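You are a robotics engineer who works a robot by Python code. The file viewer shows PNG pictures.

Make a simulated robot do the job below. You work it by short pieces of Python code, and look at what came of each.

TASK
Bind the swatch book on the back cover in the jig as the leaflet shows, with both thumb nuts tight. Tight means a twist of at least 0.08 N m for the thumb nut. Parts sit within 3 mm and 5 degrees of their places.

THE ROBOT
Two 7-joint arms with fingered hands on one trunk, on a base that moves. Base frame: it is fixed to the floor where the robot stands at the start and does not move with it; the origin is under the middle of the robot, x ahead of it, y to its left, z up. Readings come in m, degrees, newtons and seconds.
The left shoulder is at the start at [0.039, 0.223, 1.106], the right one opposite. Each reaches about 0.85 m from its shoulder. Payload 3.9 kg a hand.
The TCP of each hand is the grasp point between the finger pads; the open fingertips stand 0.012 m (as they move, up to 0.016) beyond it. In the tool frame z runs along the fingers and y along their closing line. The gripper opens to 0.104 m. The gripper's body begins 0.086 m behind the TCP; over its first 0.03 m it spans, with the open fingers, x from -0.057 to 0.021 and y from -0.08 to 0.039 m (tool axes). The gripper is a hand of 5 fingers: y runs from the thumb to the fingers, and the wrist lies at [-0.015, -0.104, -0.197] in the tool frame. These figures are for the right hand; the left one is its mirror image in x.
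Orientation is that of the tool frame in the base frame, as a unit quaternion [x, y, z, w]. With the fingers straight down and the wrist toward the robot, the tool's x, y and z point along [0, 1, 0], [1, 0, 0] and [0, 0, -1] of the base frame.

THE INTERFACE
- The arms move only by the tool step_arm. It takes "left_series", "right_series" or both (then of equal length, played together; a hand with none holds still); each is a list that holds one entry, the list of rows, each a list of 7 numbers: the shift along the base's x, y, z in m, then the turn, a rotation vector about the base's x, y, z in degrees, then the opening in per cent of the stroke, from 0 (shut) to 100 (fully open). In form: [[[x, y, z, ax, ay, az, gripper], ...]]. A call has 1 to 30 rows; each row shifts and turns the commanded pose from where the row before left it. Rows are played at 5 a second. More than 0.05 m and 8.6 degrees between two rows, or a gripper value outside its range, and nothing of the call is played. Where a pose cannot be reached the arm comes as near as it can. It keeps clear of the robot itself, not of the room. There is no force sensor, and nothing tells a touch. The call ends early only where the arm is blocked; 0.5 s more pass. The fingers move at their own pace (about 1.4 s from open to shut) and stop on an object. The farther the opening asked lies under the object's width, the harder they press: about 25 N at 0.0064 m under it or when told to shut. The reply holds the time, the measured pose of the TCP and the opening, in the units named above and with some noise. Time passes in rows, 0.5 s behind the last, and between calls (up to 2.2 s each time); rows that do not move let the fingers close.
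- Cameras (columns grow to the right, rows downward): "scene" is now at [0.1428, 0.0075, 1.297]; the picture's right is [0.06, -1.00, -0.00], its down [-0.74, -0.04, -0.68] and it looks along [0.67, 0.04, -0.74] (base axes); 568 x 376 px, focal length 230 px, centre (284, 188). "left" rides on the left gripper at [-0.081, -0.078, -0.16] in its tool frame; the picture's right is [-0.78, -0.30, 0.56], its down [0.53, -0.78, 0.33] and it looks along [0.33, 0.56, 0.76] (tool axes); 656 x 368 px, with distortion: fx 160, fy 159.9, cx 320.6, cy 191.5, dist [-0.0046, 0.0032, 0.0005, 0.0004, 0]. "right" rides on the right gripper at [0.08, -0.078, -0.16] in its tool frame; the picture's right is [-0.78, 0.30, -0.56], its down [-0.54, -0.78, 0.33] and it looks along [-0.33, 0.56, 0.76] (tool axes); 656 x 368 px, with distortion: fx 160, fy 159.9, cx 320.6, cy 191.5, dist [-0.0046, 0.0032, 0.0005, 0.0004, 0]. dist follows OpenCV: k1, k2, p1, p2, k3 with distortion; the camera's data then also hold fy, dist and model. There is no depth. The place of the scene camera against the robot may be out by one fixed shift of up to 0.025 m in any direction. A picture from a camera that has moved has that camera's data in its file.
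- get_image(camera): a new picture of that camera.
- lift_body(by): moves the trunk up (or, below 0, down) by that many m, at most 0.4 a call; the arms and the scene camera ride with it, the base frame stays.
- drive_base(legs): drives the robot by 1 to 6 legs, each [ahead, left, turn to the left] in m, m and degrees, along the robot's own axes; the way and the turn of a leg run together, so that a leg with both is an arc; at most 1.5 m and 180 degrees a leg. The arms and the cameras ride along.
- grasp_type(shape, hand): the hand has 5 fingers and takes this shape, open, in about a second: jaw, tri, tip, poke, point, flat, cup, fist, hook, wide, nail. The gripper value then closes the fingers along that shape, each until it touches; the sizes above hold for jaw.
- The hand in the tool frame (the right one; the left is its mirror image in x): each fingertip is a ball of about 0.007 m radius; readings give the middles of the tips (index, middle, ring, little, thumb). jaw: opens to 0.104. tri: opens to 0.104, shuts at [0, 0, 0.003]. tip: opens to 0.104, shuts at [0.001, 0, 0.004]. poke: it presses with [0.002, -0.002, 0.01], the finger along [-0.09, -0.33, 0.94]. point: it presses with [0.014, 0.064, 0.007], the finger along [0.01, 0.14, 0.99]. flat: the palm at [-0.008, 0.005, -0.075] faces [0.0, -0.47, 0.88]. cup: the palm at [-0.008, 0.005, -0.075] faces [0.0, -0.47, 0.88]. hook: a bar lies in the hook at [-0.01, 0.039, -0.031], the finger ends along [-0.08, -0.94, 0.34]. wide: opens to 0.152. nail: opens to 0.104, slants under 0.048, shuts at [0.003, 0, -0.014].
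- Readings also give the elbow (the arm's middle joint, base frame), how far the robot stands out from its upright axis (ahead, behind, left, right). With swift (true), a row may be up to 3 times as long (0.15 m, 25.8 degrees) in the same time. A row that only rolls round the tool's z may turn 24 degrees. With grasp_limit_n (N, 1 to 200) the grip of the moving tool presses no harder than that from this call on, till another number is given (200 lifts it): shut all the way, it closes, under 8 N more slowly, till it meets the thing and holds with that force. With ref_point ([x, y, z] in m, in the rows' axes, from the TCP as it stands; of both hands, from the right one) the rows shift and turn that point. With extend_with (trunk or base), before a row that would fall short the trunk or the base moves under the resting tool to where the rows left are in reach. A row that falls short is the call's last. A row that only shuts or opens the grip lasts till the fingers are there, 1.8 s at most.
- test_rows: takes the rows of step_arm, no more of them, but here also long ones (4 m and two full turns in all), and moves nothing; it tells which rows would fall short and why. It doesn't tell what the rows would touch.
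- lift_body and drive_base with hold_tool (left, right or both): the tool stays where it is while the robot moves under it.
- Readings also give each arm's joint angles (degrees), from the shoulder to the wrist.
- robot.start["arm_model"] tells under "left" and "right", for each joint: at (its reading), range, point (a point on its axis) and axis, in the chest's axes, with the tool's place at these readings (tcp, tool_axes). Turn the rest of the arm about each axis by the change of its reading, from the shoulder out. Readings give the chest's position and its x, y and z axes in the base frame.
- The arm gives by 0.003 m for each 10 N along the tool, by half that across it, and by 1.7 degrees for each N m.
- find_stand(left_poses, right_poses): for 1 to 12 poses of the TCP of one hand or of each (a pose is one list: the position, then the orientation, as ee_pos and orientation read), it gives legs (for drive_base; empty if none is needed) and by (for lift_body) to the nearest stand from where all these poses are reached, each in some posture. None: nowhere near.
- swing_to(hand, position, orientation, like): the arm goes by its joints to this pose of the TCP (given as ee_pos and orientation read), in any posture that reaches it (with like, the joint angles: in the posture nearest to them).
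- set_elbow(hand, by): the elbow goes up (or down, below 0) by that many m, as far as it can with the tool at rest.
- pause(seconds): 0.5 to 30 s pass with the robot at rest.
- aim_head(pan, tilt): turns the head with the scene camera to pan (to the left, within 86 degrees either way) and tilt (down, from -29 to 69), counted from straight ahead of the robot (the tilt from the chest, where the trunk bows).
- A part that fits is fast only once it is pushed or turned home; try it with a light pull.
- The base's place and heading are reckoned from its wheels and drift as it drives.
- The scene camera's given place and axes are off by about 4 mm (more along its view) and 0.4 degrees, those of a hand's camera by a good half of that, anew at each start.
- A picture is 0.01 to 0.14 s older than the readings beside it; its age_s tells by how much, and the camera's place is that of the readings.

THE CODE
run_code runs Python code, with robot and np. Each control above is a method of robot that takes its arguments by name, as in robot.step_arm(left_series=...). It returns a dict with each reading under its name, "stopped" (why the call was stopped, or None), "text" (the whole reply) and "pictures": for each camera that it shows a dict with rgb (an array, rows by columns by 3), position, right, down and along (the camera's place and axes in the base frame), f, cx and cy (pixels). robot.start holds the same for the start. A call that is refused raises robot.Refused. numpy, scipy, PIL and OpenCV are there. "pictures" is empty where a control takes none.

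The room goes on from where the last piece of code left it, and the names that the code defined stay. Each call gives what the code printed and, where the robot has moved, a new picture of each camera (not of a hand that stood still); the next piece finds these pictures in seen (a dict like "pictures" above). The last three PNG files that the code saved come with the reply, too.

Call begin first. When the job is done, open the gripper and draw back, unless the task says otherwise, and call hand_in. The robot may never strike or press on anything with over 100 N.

Request:
begin()

```text
The code runs in /workdir/runs/start0.
clock: 0.0
left_ee_pos: [0.4647, 0.3824, 1.1348]
left_orientation: [0.707, 0.707, -0.001, 0.001]
left_opening: 0.1037
left_shape: jaw
left_fingertips: [[-0.0059, 0.0586, 0.0023], [0.011, 0.0594, 0.0047], [0.0273, 0.0593, -0.0006], [0.0432, 0.0564, -0.019], [0.0004, -0.0587, 0.002]]
left_joint angles: [-5.6, 117.3, 33.1, 101.9, 104.6, -68.9, 27.3]
left_elbow: [0.0892, 0.5091, 1.2635]
right_ee_pos: [0.4313, -0.0588, 1.091]
right_orientation: [0.708, 0.707, -0.001, 0.0]
right_opening: 0.1034
right_shape: jaw
right_fingertips: [[0.0059, 0.0581, 0.0032], [-0.011, 0.0597, 0.0042], [-0.0278, 0.0582, 0.0006], [-0.0425, 0.0569, -0.0189], [0.0002, -0.0592, 0.0017]]
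right_joint angles: [126.8, 31.0, -88.4, 115.2, -95.2, 90.8, -95.9]
right_elbow: [0.2885, -0.3788, 1.254]
trunk travel left (down, up): [-0.225, 0.166]
robot x, y, heading: [-0.0031, 0.0037, -0.2]
stands out: [0.54, 0.405, 0.587, 0.434]
chest position: [-0.0002, 0.0009, 1.1093]
chest axes: [[0.9949, -0.0001, -0.101], [0.0, 1.0, -0.0013], [0.101, 0.0013, 0.9949]]
head pan, tilt: [3.3, 41.7]
at 0 s; pictures: scene, right, left
```

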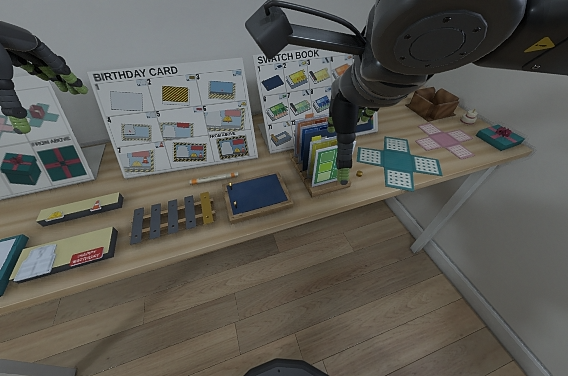

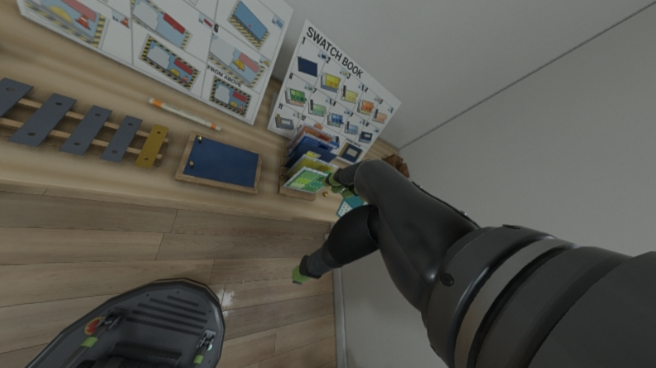

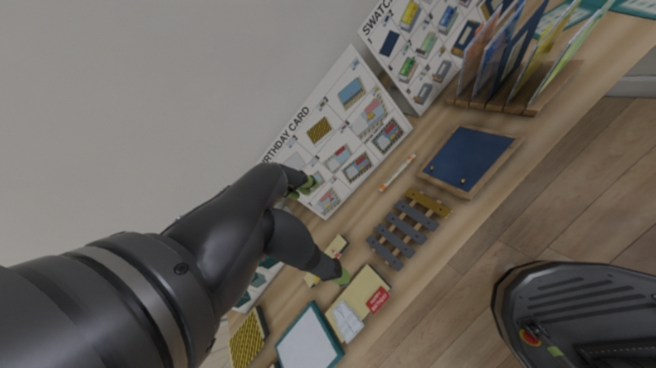

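```python
import cv2, json
from PIL import Image
print(robot.start.keys())
for k,v in robot.start.items():
    if k not in('pictures','text'): print(k, v)
for c,p in robot.start['pictures'].items():
    print(c,{k:v for k,v in p.items() if k!='rgb'})
def crop(p,box,s,name):
    im=Image.fromarray(p['rgb'] if isinstance(p,dict) else p).crop(box); im=im.resize((int(im.width*s),int(im.height*s)),Image.BICUBIC); im.save(name)
crop(robot.start['pictures']['scene'],(200,30,440,240),4,'a.png')
crop(robot.start['pictures']['right'],(160,10,420,230),4,'b.png')
print([m for m in dir(robot) if not m.startswith('_')])
```

```text
dict_keys(['stopped', 'text', 'clock', 'left_ee_pos', 'left_orientation', 'left_opening', 'left_shape', 'left_fingertips', 'left_joint angles', 'left_elbow', 'right_ee_pos', 'right_orientation', 'right_opening', 'right_shape', 'right_fingertips', 'right_joint angles', 'right_elbow', 'trunk travel left (down, up)', 'robot x, y, heading', 'stands out', 'chest position', 'chest axes', 'head pan, tilt', 'pictures', 'arm_model'])
stopped None
clock 0.0
left_ee_pos [0.4647, 0.3824, 1.1348]
left_orientation [0.707, 0.707, -0.001, 0.001]
left_opening 0.1037
left_shape jaw
left_fingertips [[-0.0059, 0.0586, 0.0023], [0.011, 0.0594, 0.0047], [0.0273, 0.0593, -0.0006], [0.0432, 0.0564, -0.019], [0.0004, -0.0587, 0.002]]
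left_joint angles [-5.6, 117.3, 33.1, 101.9, 104.6, -68.9, 27.3]
left_elbow [0.0892, 0.5091, 1.2635]
right_ee_pos [0.4313, -0.0588, 1.091]
right_orientation [0.708, 0.707, -0.001, 0.0]
right_opening 0.1034
right_shape jaw
right_fingertips [[0.0059, 0.0581, 0.0032], [-0.011, 0.0597, 0.0042], [-0.0278, 0.0582, 0.0006], [-0.0425, 0.0569, -0.0189], [0.0002, -0.0592, 0.0017]]
right_joint angles [126.8, 31.0, -88.4, 115.2, -95.2, 90.8, -95.9]
right_elbow [0.2885, -0.3788, 1.254]
trunk travel left (down, up) [-0.225, 0.166]
robot x, y, heading [-0.0031, 0.0037, -0.2]
stands out [0.54, 0.405, 0.587, 0.434]
chest position [-0.0002, 0.0009, 1.1093]
chest axes [[0.9949, -0.0001, -0.101], [0.0, 1.0, -0.0013], [0.101, 0.0013, 0.9949]]
head pan, tilt [3.3, 41.7]
arm_model {'left': {'at': [-5.64, 117.32, 33.09, 101.86, 104.61, -68.88, 27.33], 'range': [[-66.0, 170.0], [-23.0, 147.0], [-147.0, 147.0], [2.0, 144.0], [-164.0, 164.0], [-115.0, 115.0], [-172.0, 172.0]], 'point': [[0.039, 0.1521, 0.0007], [0.039, 0.2216, 0.0008], [0.0434, 0.3089, 0.0458], [0.0712, 0.5075, 0.1588], [0.1582, 0.4824, 0.1983], [0.3337, 0.3944, 0.2597], [0.371, 0.3945, 0.2193]], 'axis': [[0.0001, -1.0, -0.0013], [0.9952, 0.0003, -0.0974], [-0.0446, -0.8879, -0.4579], [0.4709, 0.3855, -0.7935], [-0.8531, 0.4281, -0.2983], [-0.3362, -0.8882, -0.3132], [-0.6795, -0.0015, 0.7336]], 'slides': [False, False, False, False, False, False, False], 'tcp': [0.4575, 0.3797, 0.074], 'tool_axes': [[-0.0007, 1.0, 0.0013], [0.9949, 0.0006, 0.1012], [0.1012, 0.0014, -0.9949]]}, 'right': {'at': [126.78, 31.02, -88.41, 115.17, -95.24, 90.81, -95.87], 'range': [[-66.0, 170.0], [-23.0, 147.0], [-147.0, 147.0], [2.0, 144.0], [-164.0, 164.0], [-115.0, 115.0], [-172.0, 172.0]], 'point': [[0.039, -0.1549, 0.0004], [0.039, -0.2245, 0.0003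], [0.1065, -0.2751, 0.0507], [0.2717, -0.3763, 0.175], [0.2939, -0.2821, 0.1951], [0.3075, -0.0777, 0.212], [0.3448, -0.0776, 0.1716]], 'axis': [[0.0001, -1.0, -0.0013], [0.5994, 0.0011, -0.8004], [0.686, -0.5158, 0.5131], [-0.6106, -0.0248, 0.7915], [0.0662, 0.9944, 0.0822], [-0.73, 0.1044, -0.6754], [0.6792, 0.0013, -0.734]], 'slides': [False, False, False, False, False, False, False], 'tcp': [0.4313, -0.0623, 0.0263], 'tool_axes': [[0.0007, 1.0, 0.0024], [0.9949, -0.0009, 0.1007], [0.1007, 0.0023, -0.9949]]}}
scene {'position': array([0.1428, 0.0075, 1.297 ]), 'right': array([ 0.0568, -0.9984, -0.0045]), 'down': array([-0.7365, -0.0389, -0.6753]), 'along': array([ 0.6741,  0.0417, -0.7375]), 'f': 230.1, 'cx': 284.0, 'cy': 188.0, 'age_s': 0.013}
right {'position': array([0.3552, 0.021 , 1.251 ]), 'right': array([ 0.2966, -0.7762,  0.5565]), 'down': array([-0.7775, -0.5346, -0.3312]), 'along': array([ 0.5546, -0.3344, -0.762 ]), 'f': 160.0, 'cx': 320.6, 'cy': 191.5, 'fy': 159.9, 'dist': array([-0.0046,  0.0032,  0.0005,  0.0004,  0.    ]), 'model': 'radial', 'age_s': 0.035}
left {'position': array([0.3853, 0.3018, 1.2947]), 'right': array([-0.2965, -0.777 , -0.5553]), 'down': array([-0.7777,  0.5339, -0.3318]), 'along': array([ 0.5543,  0.3336, -0.7626]), 'f': 160.0, 'cx': 320.6, 'cy': 191.5, 'fy': 159.9, 'dist': array([-0.0046,  0.0032,  0.0005,  0.0004,  0.    ]), 'model': 'radial', 'age_s': 0.019}
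['Refused', 'start']
at 0 s; pictures: a.png, b.png
```

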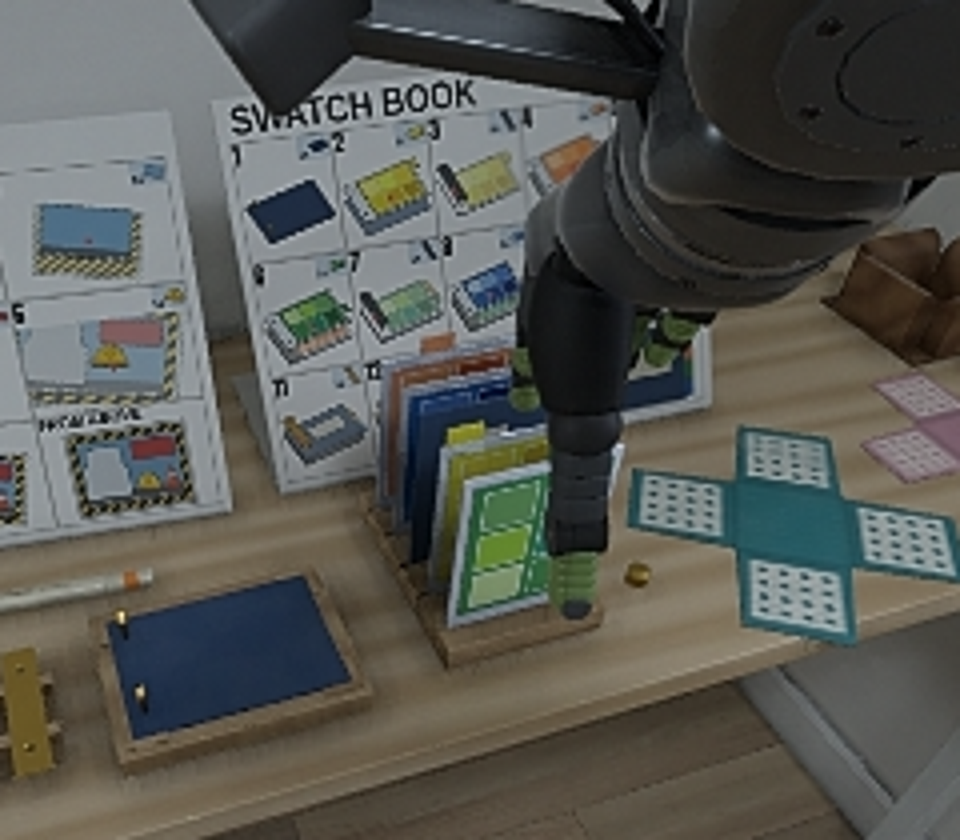

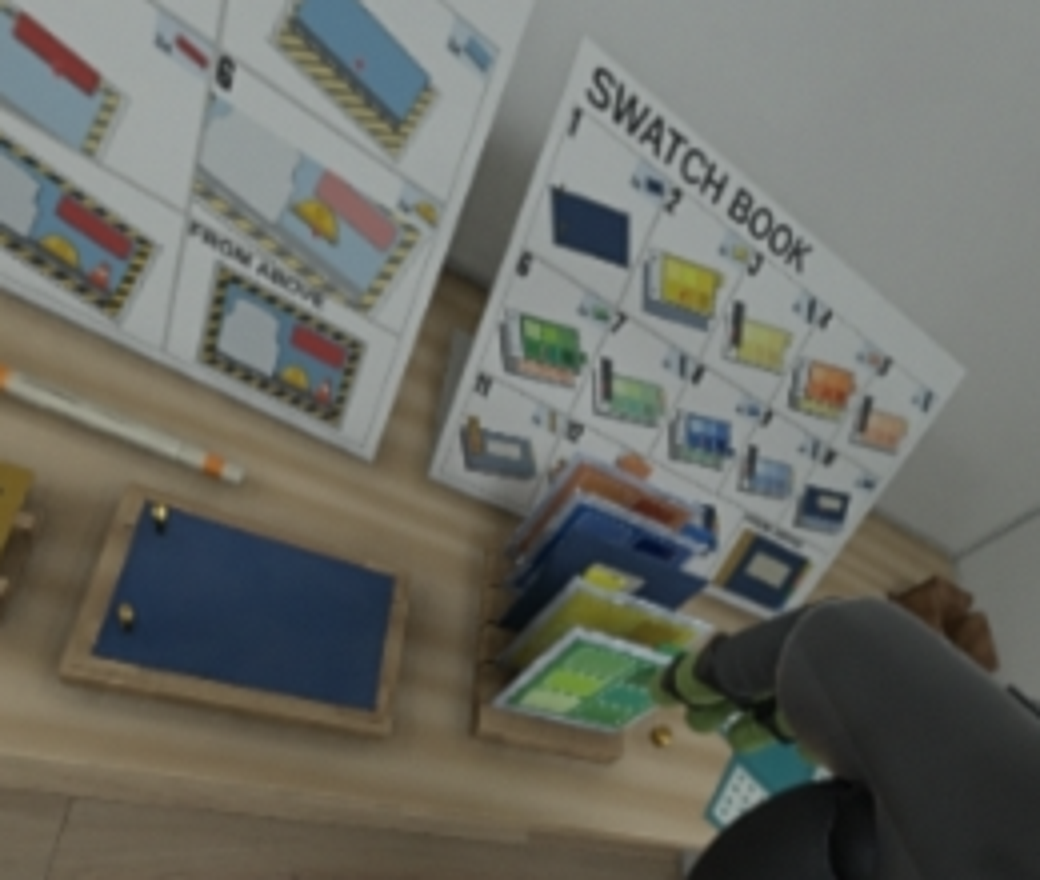

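```python
from scipy.spatial.transform import Rotation as Rot
np.set_printoptions(precision=4,suppress=True,linewidth=160)
def camR(p): return np.stack([p['right'],p['down'],p['along']],1)
def Kmat(p): return np.array([[p['f'],0,p['cx']],[0,p.get('fy',p['f']),p['cy']],[0,0,1.]])
def ray(p,uv):
    d=p.get('dist',np.zeros(5))
    xy=cv2.undistortPoints(np.array([[uv]],float),Kmat(p),np.array(d,float))[0,0]
    v=camR(p)@np.array([xy[0],xy[1],1]); return np.array(p['position']),v/np.linalg.norm(v)
def onz(p,uv,z):
    o,v=ray(p,uv); return o+v*(z-o[2])/v[2]
def proj(p,P):
    P=np.atleast_2d(np.array(P,float)); Q=(P-p['position'])@camR(p)
    uv,_=cv2.projectPoints(Q,np.zeros(3),np.zeros(3),Kmat(p),np.array(p.get('dist',np.zeros(5)),float)); return uv[:,0]
def tri(obs):
    A=np.zeros((3,3));b=np.zeros(3)
    for p,uv in obs:
        o,v=ray(p,uv);M=np.eye(3)-np.outer(v,v);A+=M;b+=M@o
    P=np.linalg.solve(A,b); return P,[np.round(proj(p,P)[0]-uv,1) for p,uv in obs]
S0=robot.start['pictures']
print(tri([(S0['scene'],(230.5,184.5)),(S0['right'],(200,138.5)),(S0['left'],(430.5,165.5))]))
print(tri([(S0['scene'],(235,203)),(S0['right'],(191.3,163.5)),(S0['left'],(463,180.5))]))
print(tri([(S0['scene'],(359.3,173.5)),(S0['right'],(325.2,194))]))
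```

```text
(array([0.5823, 0.1844, 0.8329]), [array([ 0.2, -2.6]), array([1. , 1.7]), array([-0.4,  2.4])])
(array([0.5128, 0.1575, 0.8353]), [array([ 0.1, -2.1]), array([-0. ,  2.3]), array([-1.1,  0.9])])
(array([ 0.7094, -0.2115,  0.7655]), [array([ 0.9, -0.5]), array([-0.8, -0.1])])
at 0 s; pictures: none, as the robot has not moved
```

```python
s=S0['scene']
for n,uv in dict(edge1=(10,308),edge2=(250,238),edge3=(530,150),jigA=(222,185),jigB=(278,171),jigC=(293,203),jigD=(231,222),rackA=(312,196),rackB=(350,186),rackC=(291,157),leafL=(270,153),leafR=(377,132),nut=(359.3,173.5),x1=(131,243),x2=(215,222)).items():
    print(n,onz(s,uv,0.81))
print(tri([(S0['scene'],(253,55)),(S0['right'],(306,19))]))
print(tri([(S0['scene'],(270.3,153)),(S0['right'],(267.5,129)),(S0['left'],(419,115))]))
```

```text
edge1 [0.2427 0.5511 0.81  ]
edge2 [0.4215 0.1071 0.81  ]
edge3 [ 0.804  -0.7794  0.81  ]
jigA [0.5902 0.2158 0.81  ]
jigB [0.6578 0.0575 0.81  ]
jigC [0.5342 0.0076 0.81  ]
jigD [0.4644 0.1624 0.81  ]
rackA [ 0.5619 -0.0444  0.81  ]
rackB [ 0.6058 -0.1549  0.81  ]
rackC [0.7265 0.02   0.81  ]
leafL [0.7435 0.0907 0.81  ]
leafR [ 0.885  -0.2909  0.81  ]
nut [ 0.6596 -0.1901  0.81  ]
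x1 [0.393 0.386 0.81 ]
x2 [0.4622 0.2029 0.81  ]
(array([0.9363, 0.1534, 1.0515]), [array([-0.7, -2.2]), array([-0.7,  3.2])])
(array([0.7766, 0.0929, 0.7925]), [array([ 0.2, -2.1]), array([-0. ,  1.3]), array([-0.4,  1.5])])
at 0 s; pictures: none, as the robot has not moved
```

```python
def rd(r):
    global R_
    R_=r
    print('stopped',r['stopped'],'t',r.get('clock'))
    for h in('left','right'):
        print(h,np.array(r[h+'_ee_pos']),np.array(r[h+'_orientation']),r[h+'_opening'],r[h+'_shape'],r[h+'_joint angles'])
r=robot.drive_base(legs=[[0,0,23],[0.05,-0.17,0]]); rd(r); print(r['text'])
```

```text
stopped None t 3.4
left [0.3881 0.3989 1.1345] [ 0.551  0.835 -0.002  0.   ] 0.1037 jaw [-5.7, 117.3, 33.1, 101.7, 104.7, -68.9, 27.2]
right [ 0.5327 -0.0179  1.0914] [ 0.552  0.834 -0.001  0.001] 0.1034 jaw [126.8, 30.9, -88.4, 115.1, -95.2, 90.9, -95.9]
clock: 3.4
left_ee_pos: [0.3881, 0.3989, 1.1345]
left_orientation: [0.551, 0.835, -0.002, 0.0]
left_opening: 0.1037
left_shape: jaw
left_fingertips: [[-0.0059, 0.0586, 0.0023], [0.011, 0.0594, 0.0047], [0.0273, 0.0593, -0.0006], [0.0432, 0.0564, -0.019], [0.0004, -0.0587, 0.002]]
left_joint angles: [-5.7, 117.3, 33.1, 101.7, 104.7, -68.9, 27.2]
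left_elbow: [-0.0075, 0.3677, 1.2593]
right_ee_pos: [0.5327, -0.0179, 1.0914]
right_orientation: [0.552, 0.834, -0.001, 0.001]
right_opening: 0.1034
right_shape: jaw
right_fingertips: [[0.0059, 0.0581, 0.0032], [-0.011, 0.0597, 0.0042], [-0.0278, 0.0582, 0.0006], [-0.0425, 0.0569, -0.0189], [0.0002, -0.0592, 0.0017]]
right_joint angles: [126.8, 30.9, -88.4, 115.1, -95.2, 90.9, -95.9]
right_elbow: [0.5267, -0.3675, 1.2565]
trunk travel left (down, up): [-0.225, 0.166]
robot x, y, heading: [0.113, -0.1365, 23.4]
stands out: [0.54, 0.405, 0.588, 0.433]
chest position: [0.1109, -0.1334, 1.1097]
chest axes: [[0.9147, 0.3915, -0.1008], [-0.3936, 0.9193, -0.0016], [0.0921, 0.0412, 0.9949]]
head pan, tilt: [3.3, 41.7]
at 3 s; pictures: scene, right, left
```

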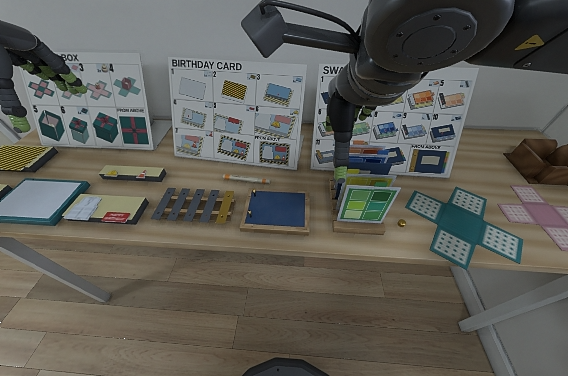

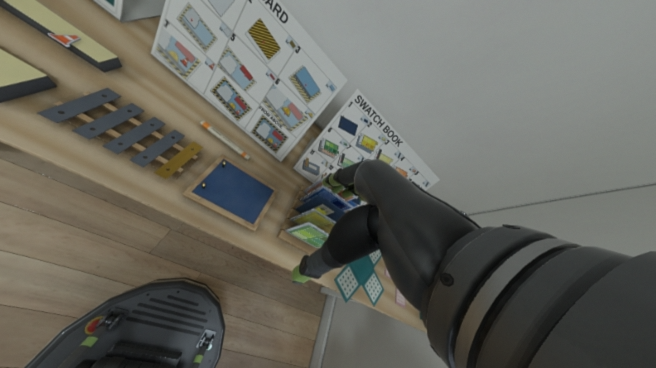

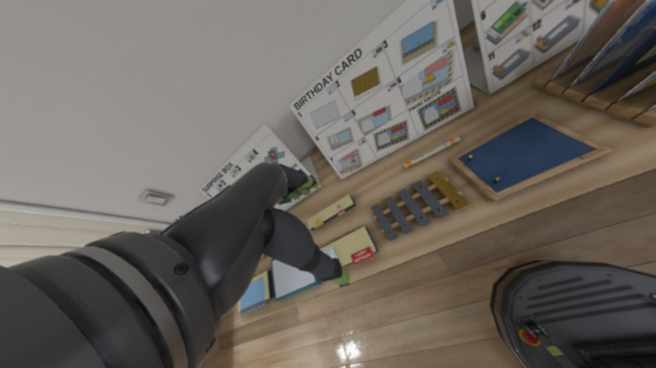

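```python
import pickle
WO=np.array([0.113,-0.1365,0]); WR=Rot.from_euler('z',23.4,degrees=True); WM=WR.as_matrix()
def toW(P): return (np.array(P,float)-WO)@WM
def toB(P): return np.array(P,float)@WM.T+WO
def picW(p):
    q=dict(p); q['position']=toW(p['position'])
    for k in('right','down','along'): q[k]=np.array(p[k])@WM
    return q
def pose(h,r=None):
    r=r or R_
    return toW(r[h+'_ee_pos']), WR.inv()*Rot.from_quat(r[h+'_orientation'])
def rd(r,hands=('left','right')):
    global R_
    R_=r
    if r['stopped']: print('STOPPED',r['stopped'])
    for h in hands:
        p,R=pose(h,r); M=R.as_matrix()
        print(h,p,'y',M[:,1].round(3),'z',M[:,2].round(3),'op',r[h+'_opening'],r[h+'_shape'],r[h+'_joint angles'])
def ori(z,y):
    z=np.array(z,float);z/=np.linalg.norm(z);y=np.array(y,float);y=y-z*(y@z);y/=np.linalg.norm(y)
    return Rot.from_matrix(np.stack([np.cross(y,z),y,z],1))
def rx(a):return Rot.from_euler('x',a,degrees=True)
def ry(a):return Rot.from_euler('y',a,degrees=True)
def rz(a):return Rot.from_euler('z',a,degrees=True)
DOWN=ori([0,0,-1],[1,0,0])
GRIP={'left':100,'right':100}
CMD={h:pose(h) for h in('left','right')}
def sync(h): CMD[h]=pose(h)
def mkrows(h,wps,step=0.04,ang=8.0,start=None):
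    p0,R0=start or CMD[h]; g0=GRIP[h]; rows=[]
    for w in wps:
        p=p0 if w[0] is None else np.array(w[0],float); R=R0 if (len(w)<2 or w[1] is None) else w[1]
        g=g0 if (len(w)<3 or w[2] is None) else w[2]
        st=w[3] if len(w)>3 else step
        rv=(R*R0.inv()).as_rotvec(degrees=True); d=p-p0
        n=max(1,int(np.ceil(np.linalg.norm(d)/st-1e-9)),int(np.ceil(np.linalg.norm(rv)/ang-1e-9)))
        for i in range(n): rows.append([*map(float,WM@d/n),*map(float,WM@rv/n),float(g)])
        p0,R0,g0=p,R,g
    return rows,(p0,R0),g0
def go(h,*wps,step=0.04,ang=8.0,quiet=False,**kw):
    global R_
    rows,end,g=mkrows(h,wps,step,ang)
    for i in range(0,len(rows),30):
        r=robot.step_arm(**{h+'_series':[rows[i:i+30]]},**kw); R_=r
        if r['stopped']:
            print('STOPPED',r['stopped']); sync(h); GRIP[h]=rows[min(i+29,len(rows)-1)][6]; rd(r,(h,)); return r
    CMD[h]=end; GRIP[h]=g
    p,R=pose(h,r)
    if not quiet:
        rd(r,(h,)); print('   err mm',((p-end[0])*1000).round(1),'deg',(R*end[1].inv()).as_rotvec(degrees=True).round(1))
    return r
def test(h,*wps,start=None):
    rows,end,g=mkrows(h,wps,0.15,25,start)
    r=robot.test_rows(**{h+'_series':[rows]}); print(r['text']); return r
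def img(c):
    r=robot.get_image(camera=c); return picW(r['pictures'][c])
rd(R_)
r=go('right',([0.33,-0.40,1.12],DOWN))
print(r['text']); print(r['pictures'].keys())
```

```text
left [0.4651 0.3821 1.1345] y [ 1.    -0.004 -0.003] z [-0.003 -0.002 -1.   ] op 0.1037 jaw [-5.7, 117.3, 33.1, 101.7, 104.7, -68.9, 27.2]
right [ 0.4323 -0.0578  1.0914] y [ 1.    -0.007 -0.001] z [-0.001 -0.003 -1.   ] op 0.1034 jaw [126.8, 30.9, -88.4, 115.1, -95.2, 90.9, -95.9]
right [ 0.3286 -0.4042  1.1193] y [1.    0.005 0.003] z [ 0.003  0.002 -1.   ] op 0.1039 jaw [129.7, 91.8, -75.7, 121.2, -83.6, 99.3, -150.3]
   err mm [-1.4 -4.2 -0.7] deg [ 0.1 -0.2  0.3]
clock: 5.8
left_ee_pos: [0.387, 0.3981, 1.1364]
left_orientation: [0.551, 0.835, -0.002, 0.001]
left_opening: 0.1037
left_shape: jaw
left_fingertips: [[-0.0059, 0.0586, 0.0023], [0.011, 0.0594, 0.0047], [0.0273, 0.0593, -0.0006], [0.0432, 0.0564, -0.019], [0.0004, -0.0587, 0.002]]
left_joint angles: [-5.6, 117.3, 33.1, 101.7, 104.7, -69.0, 27.2]
left_elbow: [-0.0075, 0.3677, 1.2593]
right_ee_pos: [0.5751, -0.3769, 1.1193]
right_orientation: [0.547, 0.837, 0.002, 0.0]
right_opening: 0.1039
right_shape: jaw
right_fingertips: [[0.0059, 0.0581, 0.0032], [-0.011, 0.0597, 0.0042], [-0.0278, 0.0582, 0.0006], [-0.0425, 0.0569, -0.0189], [0.0002, -0.0592, 0.0017]]
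right_joint angles: [129.7, 91.8, -75.7, 121.2, -83.6, 99.3, -150.3]
right_elbow: [0.3685, -0.6241, 1.1144]
right joints allow a turn about the tool's z of: [30.0, -20.0]
trunk travel left (down, up): [-0.225, 0.166]
robot x, y, heading: [0.113, -0.1364, 23.4]
stands out: [0.539, 0.406, 0.586, 0.616]
chest position: [0.1114, -0.1357, 1.1074]
chest axes: [[0.9146, 0.3917, -0.1007], [-0.3937, 0.9192, -0.0001], [0.0925, 0.0397, 0.9949]]
head pan, tilt: [3.3, 41.7]
dict_keys([])
at 6 s; pictures: scene, right
```

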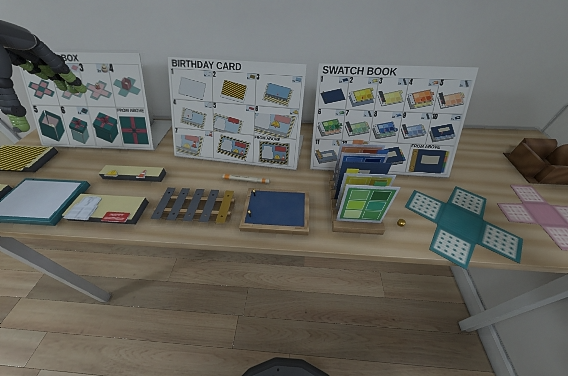

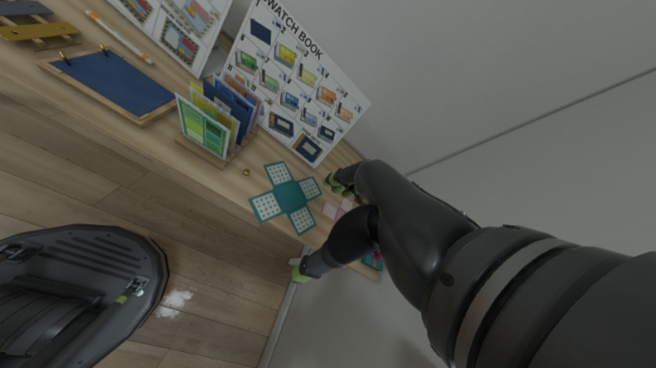

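```python
s=img('scene'); rr=img('right')
crop(s,(305,55,485,245),5.5,'a.png')
crop(rr,(160,0,380,200),5,'b.png')
crop(s,(130,160,330,245),5.5,'c.png')
print(s['position'],s['along'],rr['position'])
```

```text
[0.1416 0.0066 1.2965] [ 0.6744  0.0401 -0.7373] [ 0.25   -0.3239  1.2798]
at 6 s; pictures: a.png, b.png, c.png
```

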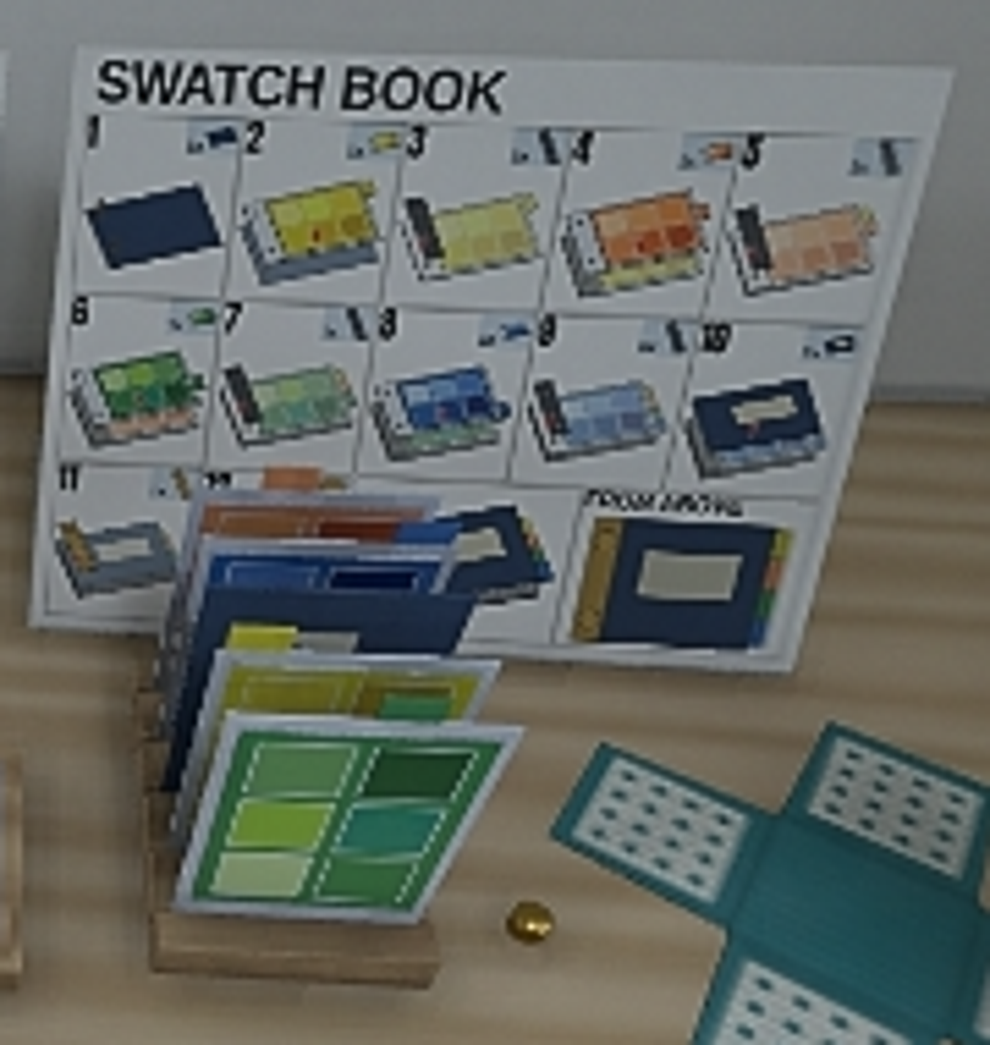

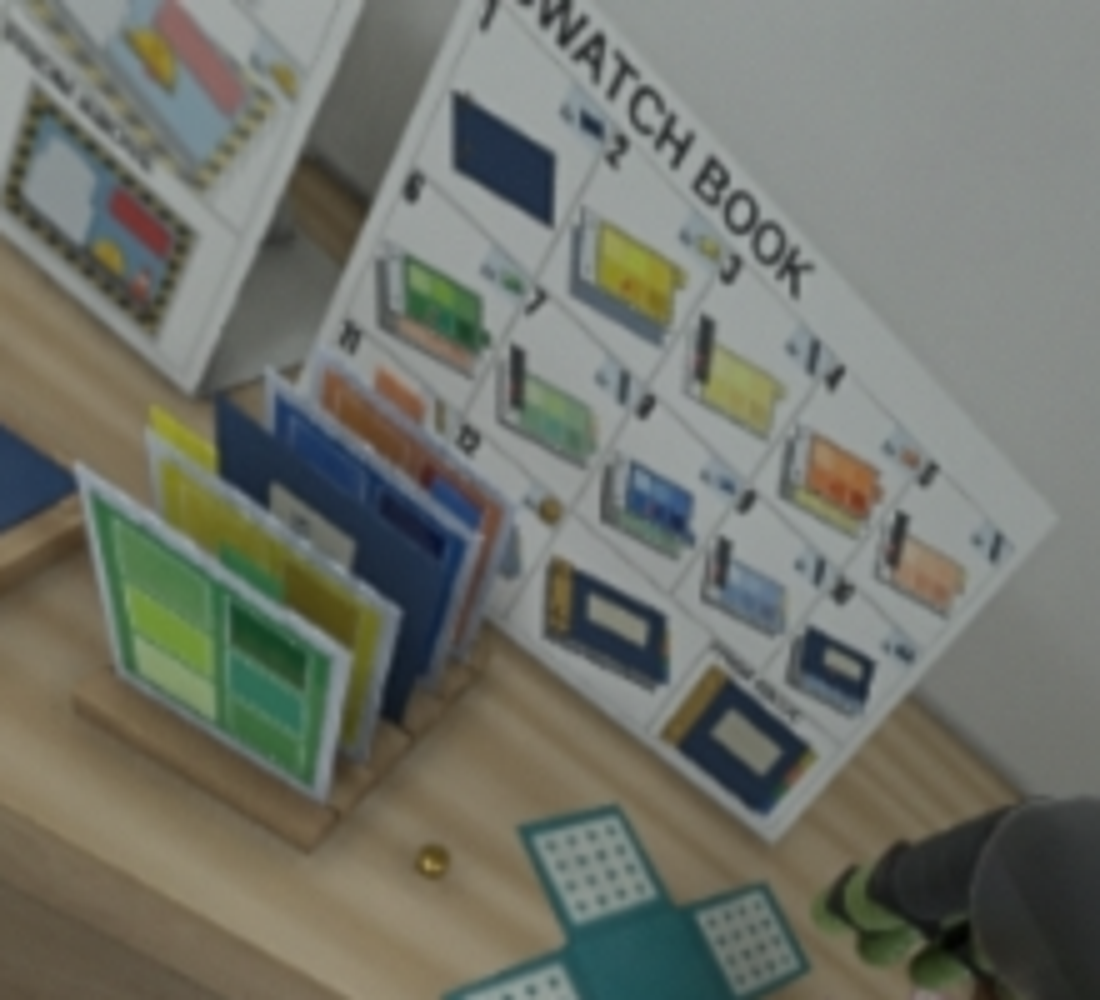

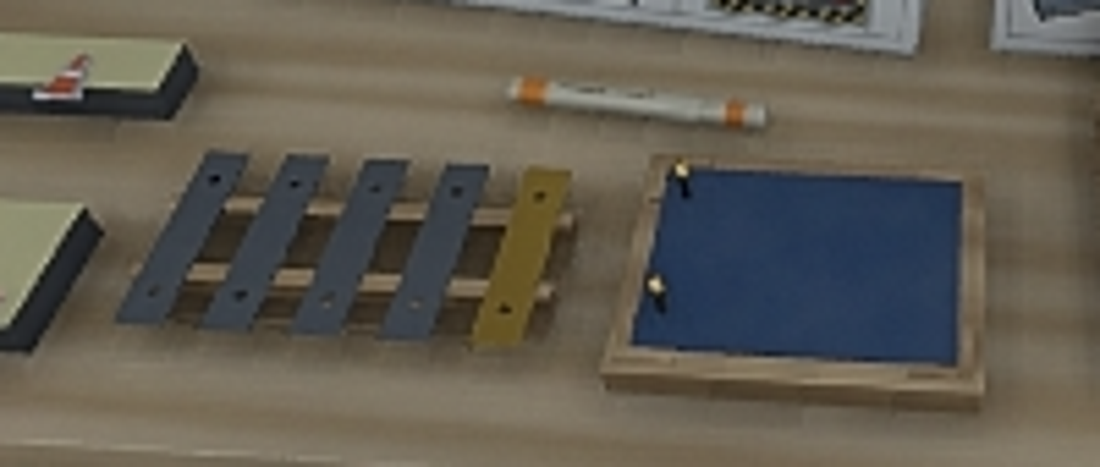

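```python
A=lambda x,y:(305+x/5.5-0.5,55+y/5.5-0.5)
B=lambda x,y:(160+x/5-0.5,y/5-0.5)
for n,a,b in [('leafletTR',(955,67),(1058,517)),('leafletBR',(793,672),(770,843)),('nut',(530,921),(432,860)),('greenTL',(228,712),(76,460)),('greenTR',(525,728),(352,655)),('greenBR',(415,922),(325,800)),('yelTL',(216,650),(146,430)),('yelTR',(502,662),(400,610)),('blueTL',(203,537),(265,367)),('rackFR',(433,985),(308,848)),('rackFL',(155,968),(75,715))]:
    print(n,*tri([(s,A(*a)),(rr,B(*b))]))
```

```text
leafletTR [ 0.8123 -0.4668  1.0674] [array([ 0.6, -1.9]), array([-1. ,  1.2])]
leafletBR [ 0.6675 -0.4619  0.8055] [array([-0.3, -1.6]), array([-0.5,  1.1])]
nut [ 0.4994 -0.2744  0.797 ] [array([-0.5, -1.7]), array([-0.5,  1.4])]
greenTL [ 0.4838 -0.1025  0.9495] [array([-0.4, -2.5]), array([-0.9,  2.7])]
greenTR [ 0.4833 -0.214   0.9471] [array([-0.5, -2.6]), array([-0.9,  2.4])]
greenBR [ 0.4864 -0.2132  0.8127] [array([-0.6, -2.2]), array([-0.7,  1.8])]
yelTL [ 0.5191 -0.1028  0.9475] [array([-0.3, -2.1]), array([-0.7,  2.2])]
yelTR [ 0.5178 -0.2143  0.949 ] [array([-0.4, -2.7]), array([-1. ,  2.4])]
blueTL [ 0.5879 -0.1051  0.9507] [array([-0.2, -2.2]), array([-0.7,  2.3])]
rackFR [ 0.4627 -0.2202  0.7977] [array([-0.7, -2.2]), array([-0.7,  1.8])]
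rackFL [ 0.4646 -0.0965  0.794 ] [array([-0.3, -1.1]), array([-0.4,  1. ])]
at 6 s; pictures: none, as the robot has not moved
```

```python
PICS={}
def shot(c,name,box=None,s=2,fn=None,n=1):
    ps=[img(c) for i in range(n)]; p=ps[-1]
    if n>1: p['rgb']=np.mean([q['rgb'].astype(np.float32) for q in ps],0).round().astype(np.uint8); 
    if n>1:
        for k in('position','right','down','along'): p[k]=np.mean([q[k] for q in ps],0)
    p['pose']={h:pose(h) for h in('left','right')}
    PICS[name]=p
    if fn: crop(p,box or (0,0,p['rgb'].shape[1],p['rgb'].shape[0]),s,fn)
    return p
r=go('right',([0.60,-0.40,1.0],DOWN))
p=shot('right','r1',(0,0,400,300),3,'a.png',n=3)
```

```text
right [ 0.6005 -0.4036  0.9992] y [1.    0.005 0.   ] z [ 0.  0. -1.] op 0.1039 jaw [109.8, 61.1, -94.7, 80.5, -97.1, 63.7, -158.9]
   err mm [ 0.5 -3.6 -0.8] deg [0.  0.  0.3]
at 8 s; pictures: scene, right, a.png
```

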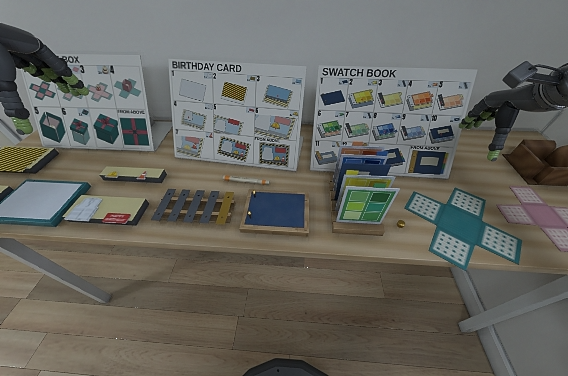

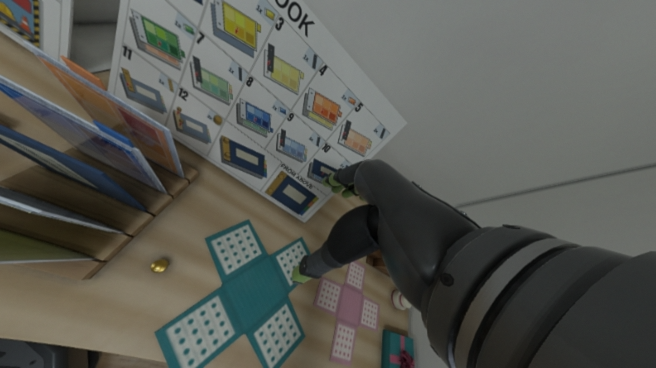

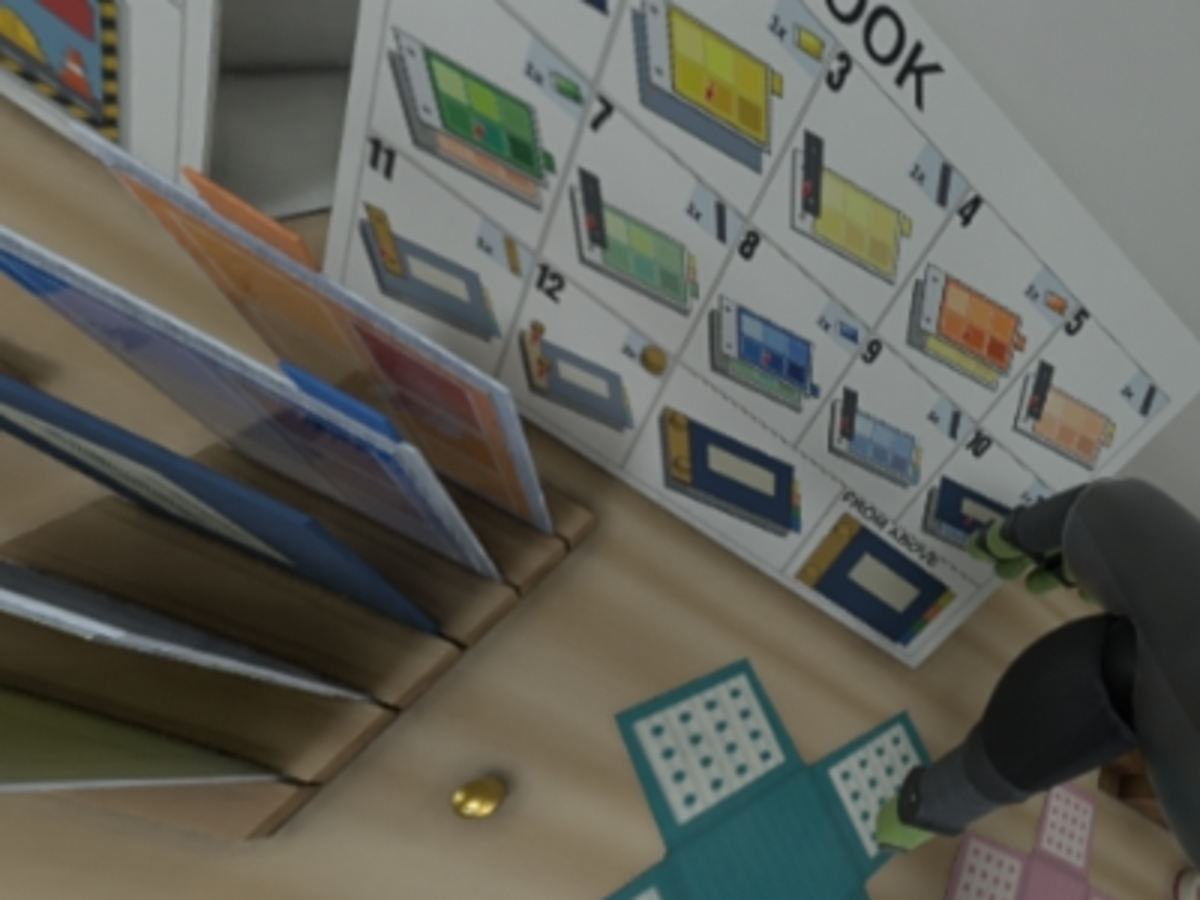

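```python
def rect(p,O,U,V,w,h,res=2000):
    # plane patch: origin O, unit axes U (right), V (down)
    xs,ys=np.meshgrid((np.arange(int(w*res))+.5)/res,(np.arange(int(h*res))+.5)/res)
    P=np.array(O)+xs[...,None]*np.array(U)+ys[...,None]*np.array(V)
    uv=proj(p,P.reshape(-1,3)).reshape(*xs.shape,2).astype(np.float32)
    bad=((P-p['position'])@p['along'])<0.01; uv[bad]=-10
    return cv2.remap(p['rgb'],uv[...,0],uv[...,1],cv2.INTER_CUBIC)
V=np.array([0.6675-0.8123,0,0.8055-1.0674]);V/=np.linalg.norm(V)
im=rect(PICS['r1'],[0.8123,-0.05,1.0674],[0,-1,0],V,0.44,0.32,3000); Image.fromarray(im).save('a.png')
r=robot.aim_head(pan=-40,tilt=42); R_=r; shot('scene','sR',None,2.2,'b.png',n=2)
r=robot.aim_head(pan=42,tilt=42); R_=r; shot('scene','sL',None,2.2,'c.png',n=2)
r=robot.aim_head(pan=0,tilt=45); R_=r
```

```text
at 13 s; pictures: scene, a.png, b.png, c.png
```

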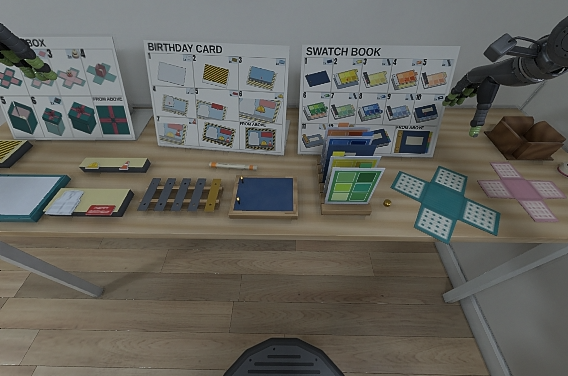

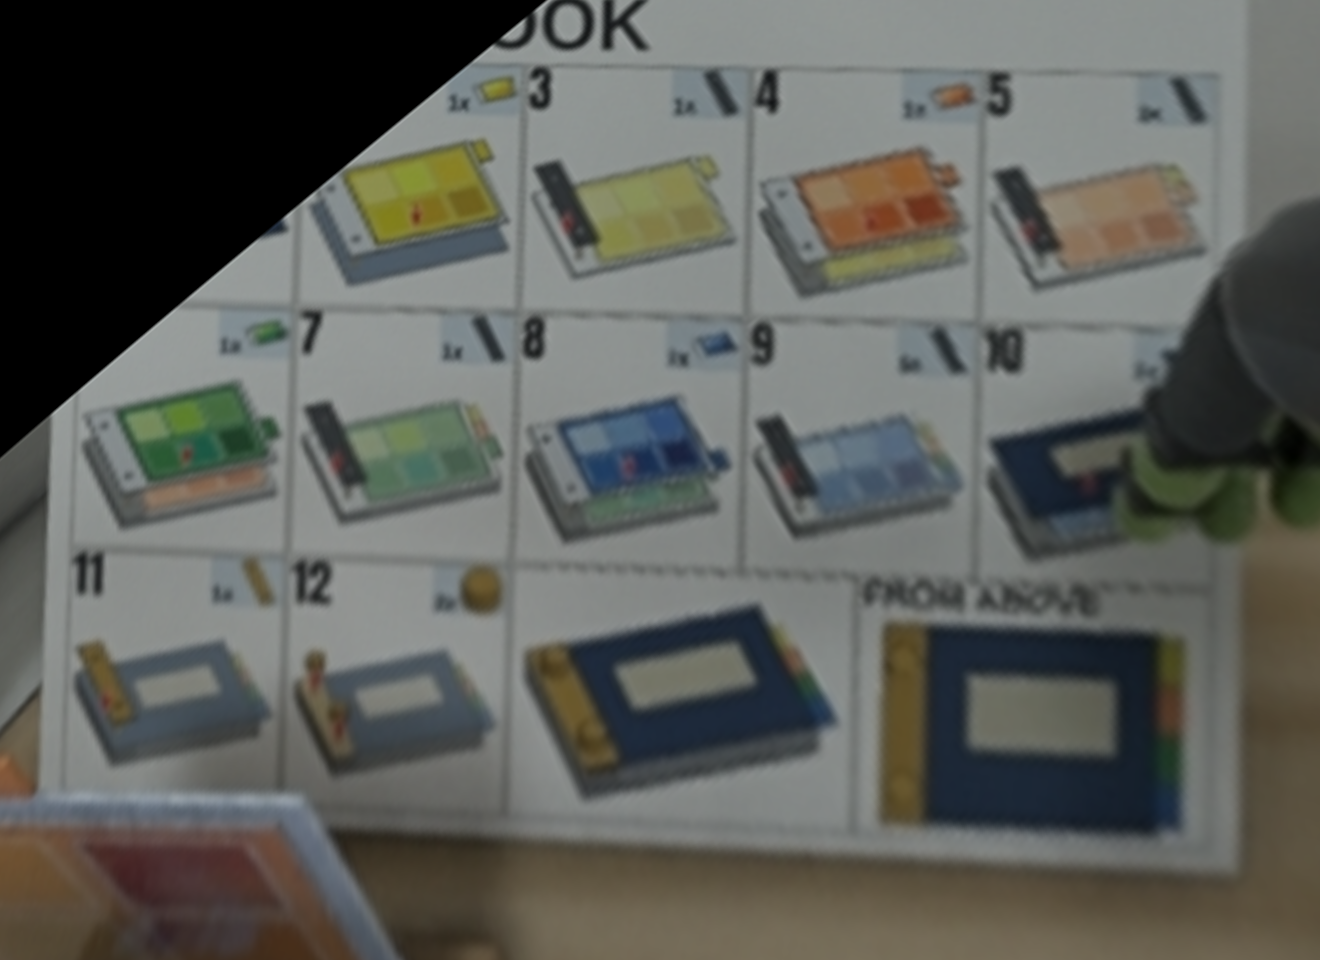

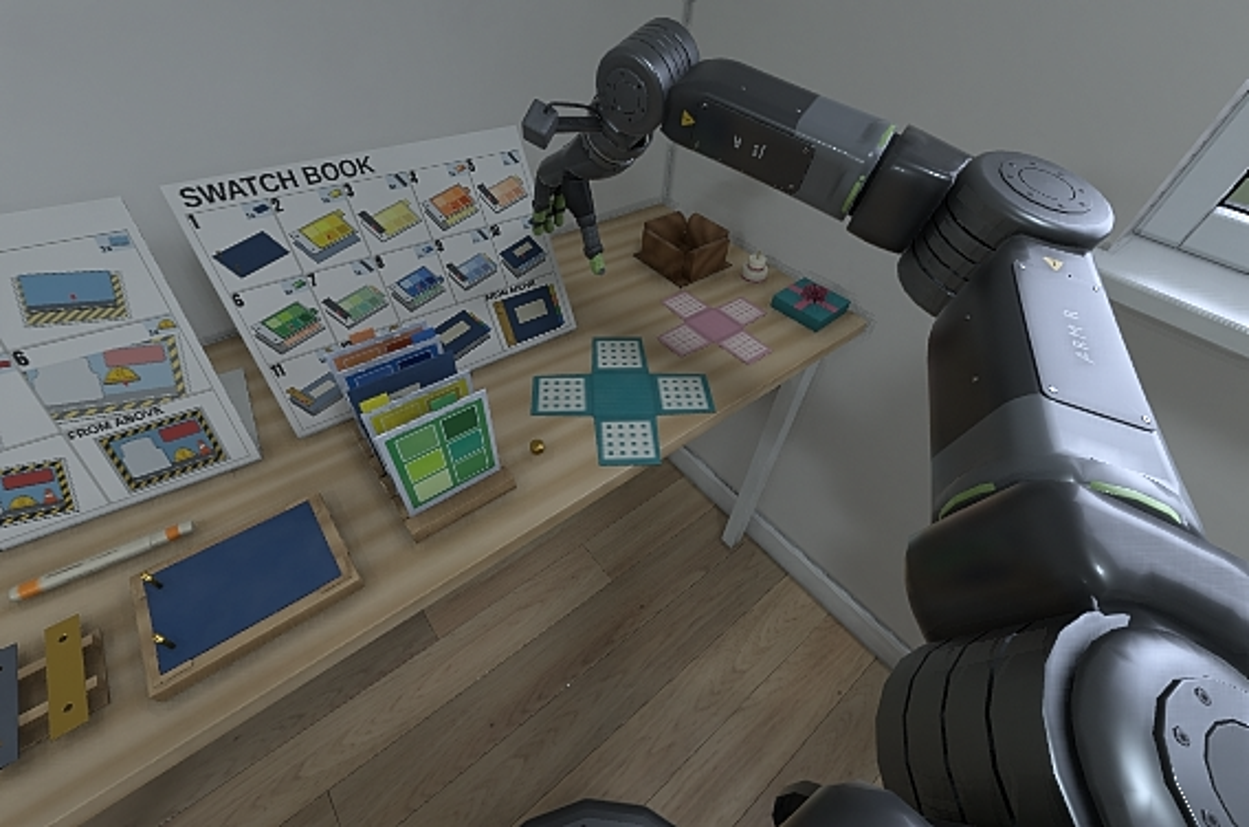

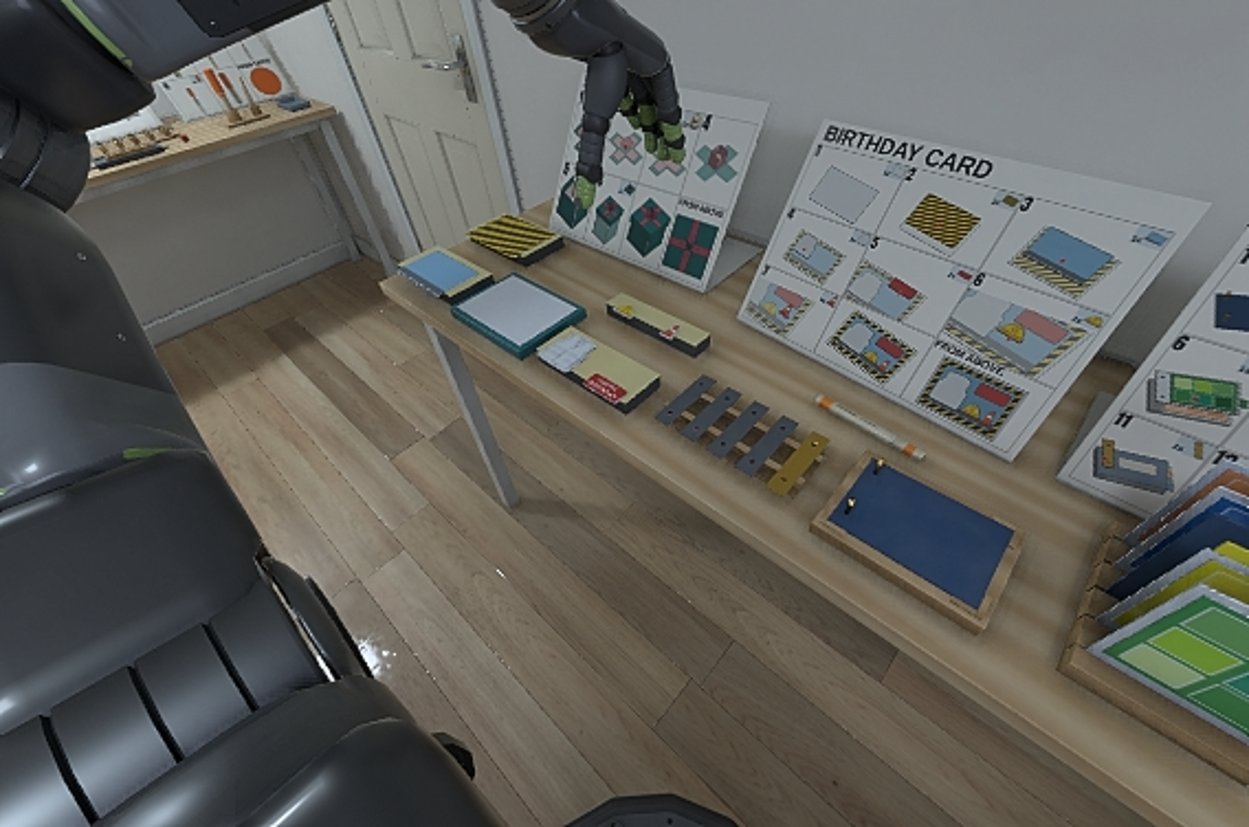

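```python
r=test('left',([0.62,0.13,1.03],rz(45)*DOWN))
r=go('left',([0.62,0.13,1.03],rz(45)*DOWN))
p=shot('left','l1',(256,0,656,368),3,'a.png',n=3)
```

```text
left hand would fall short: row 3 (row 3: joint 1, 2 at its end (1 is at the shoulder); short by 0.079 m and 11.0 degrees; another posture of the arm reaches the last pose; with extend_with the robot looks for a place from which the rows are in reach)
left fingertips at the last pose, as now bent (base frame): [[0.657, 0.279, 1.029], [0.641, 0.286, 1.028], [0.626, 0.294, 1.032], [0.611, 0.296, 1.051], [0.608, 0.173, 1.029]]
left [0.5786 0.1924 1.0587] y [0.833 0.553 0.001] z [-0.002  0.004 -1.   ] op 0.1035 jaw [-62.7, 146.4, 85.2, 90.1, 70.7, -96.3, 86.2]
   err mm [-41.4  62.4  28.7] deg [  0.2   0.1 -11.4]
at 16 s; pictures: scene, left, a.png
```

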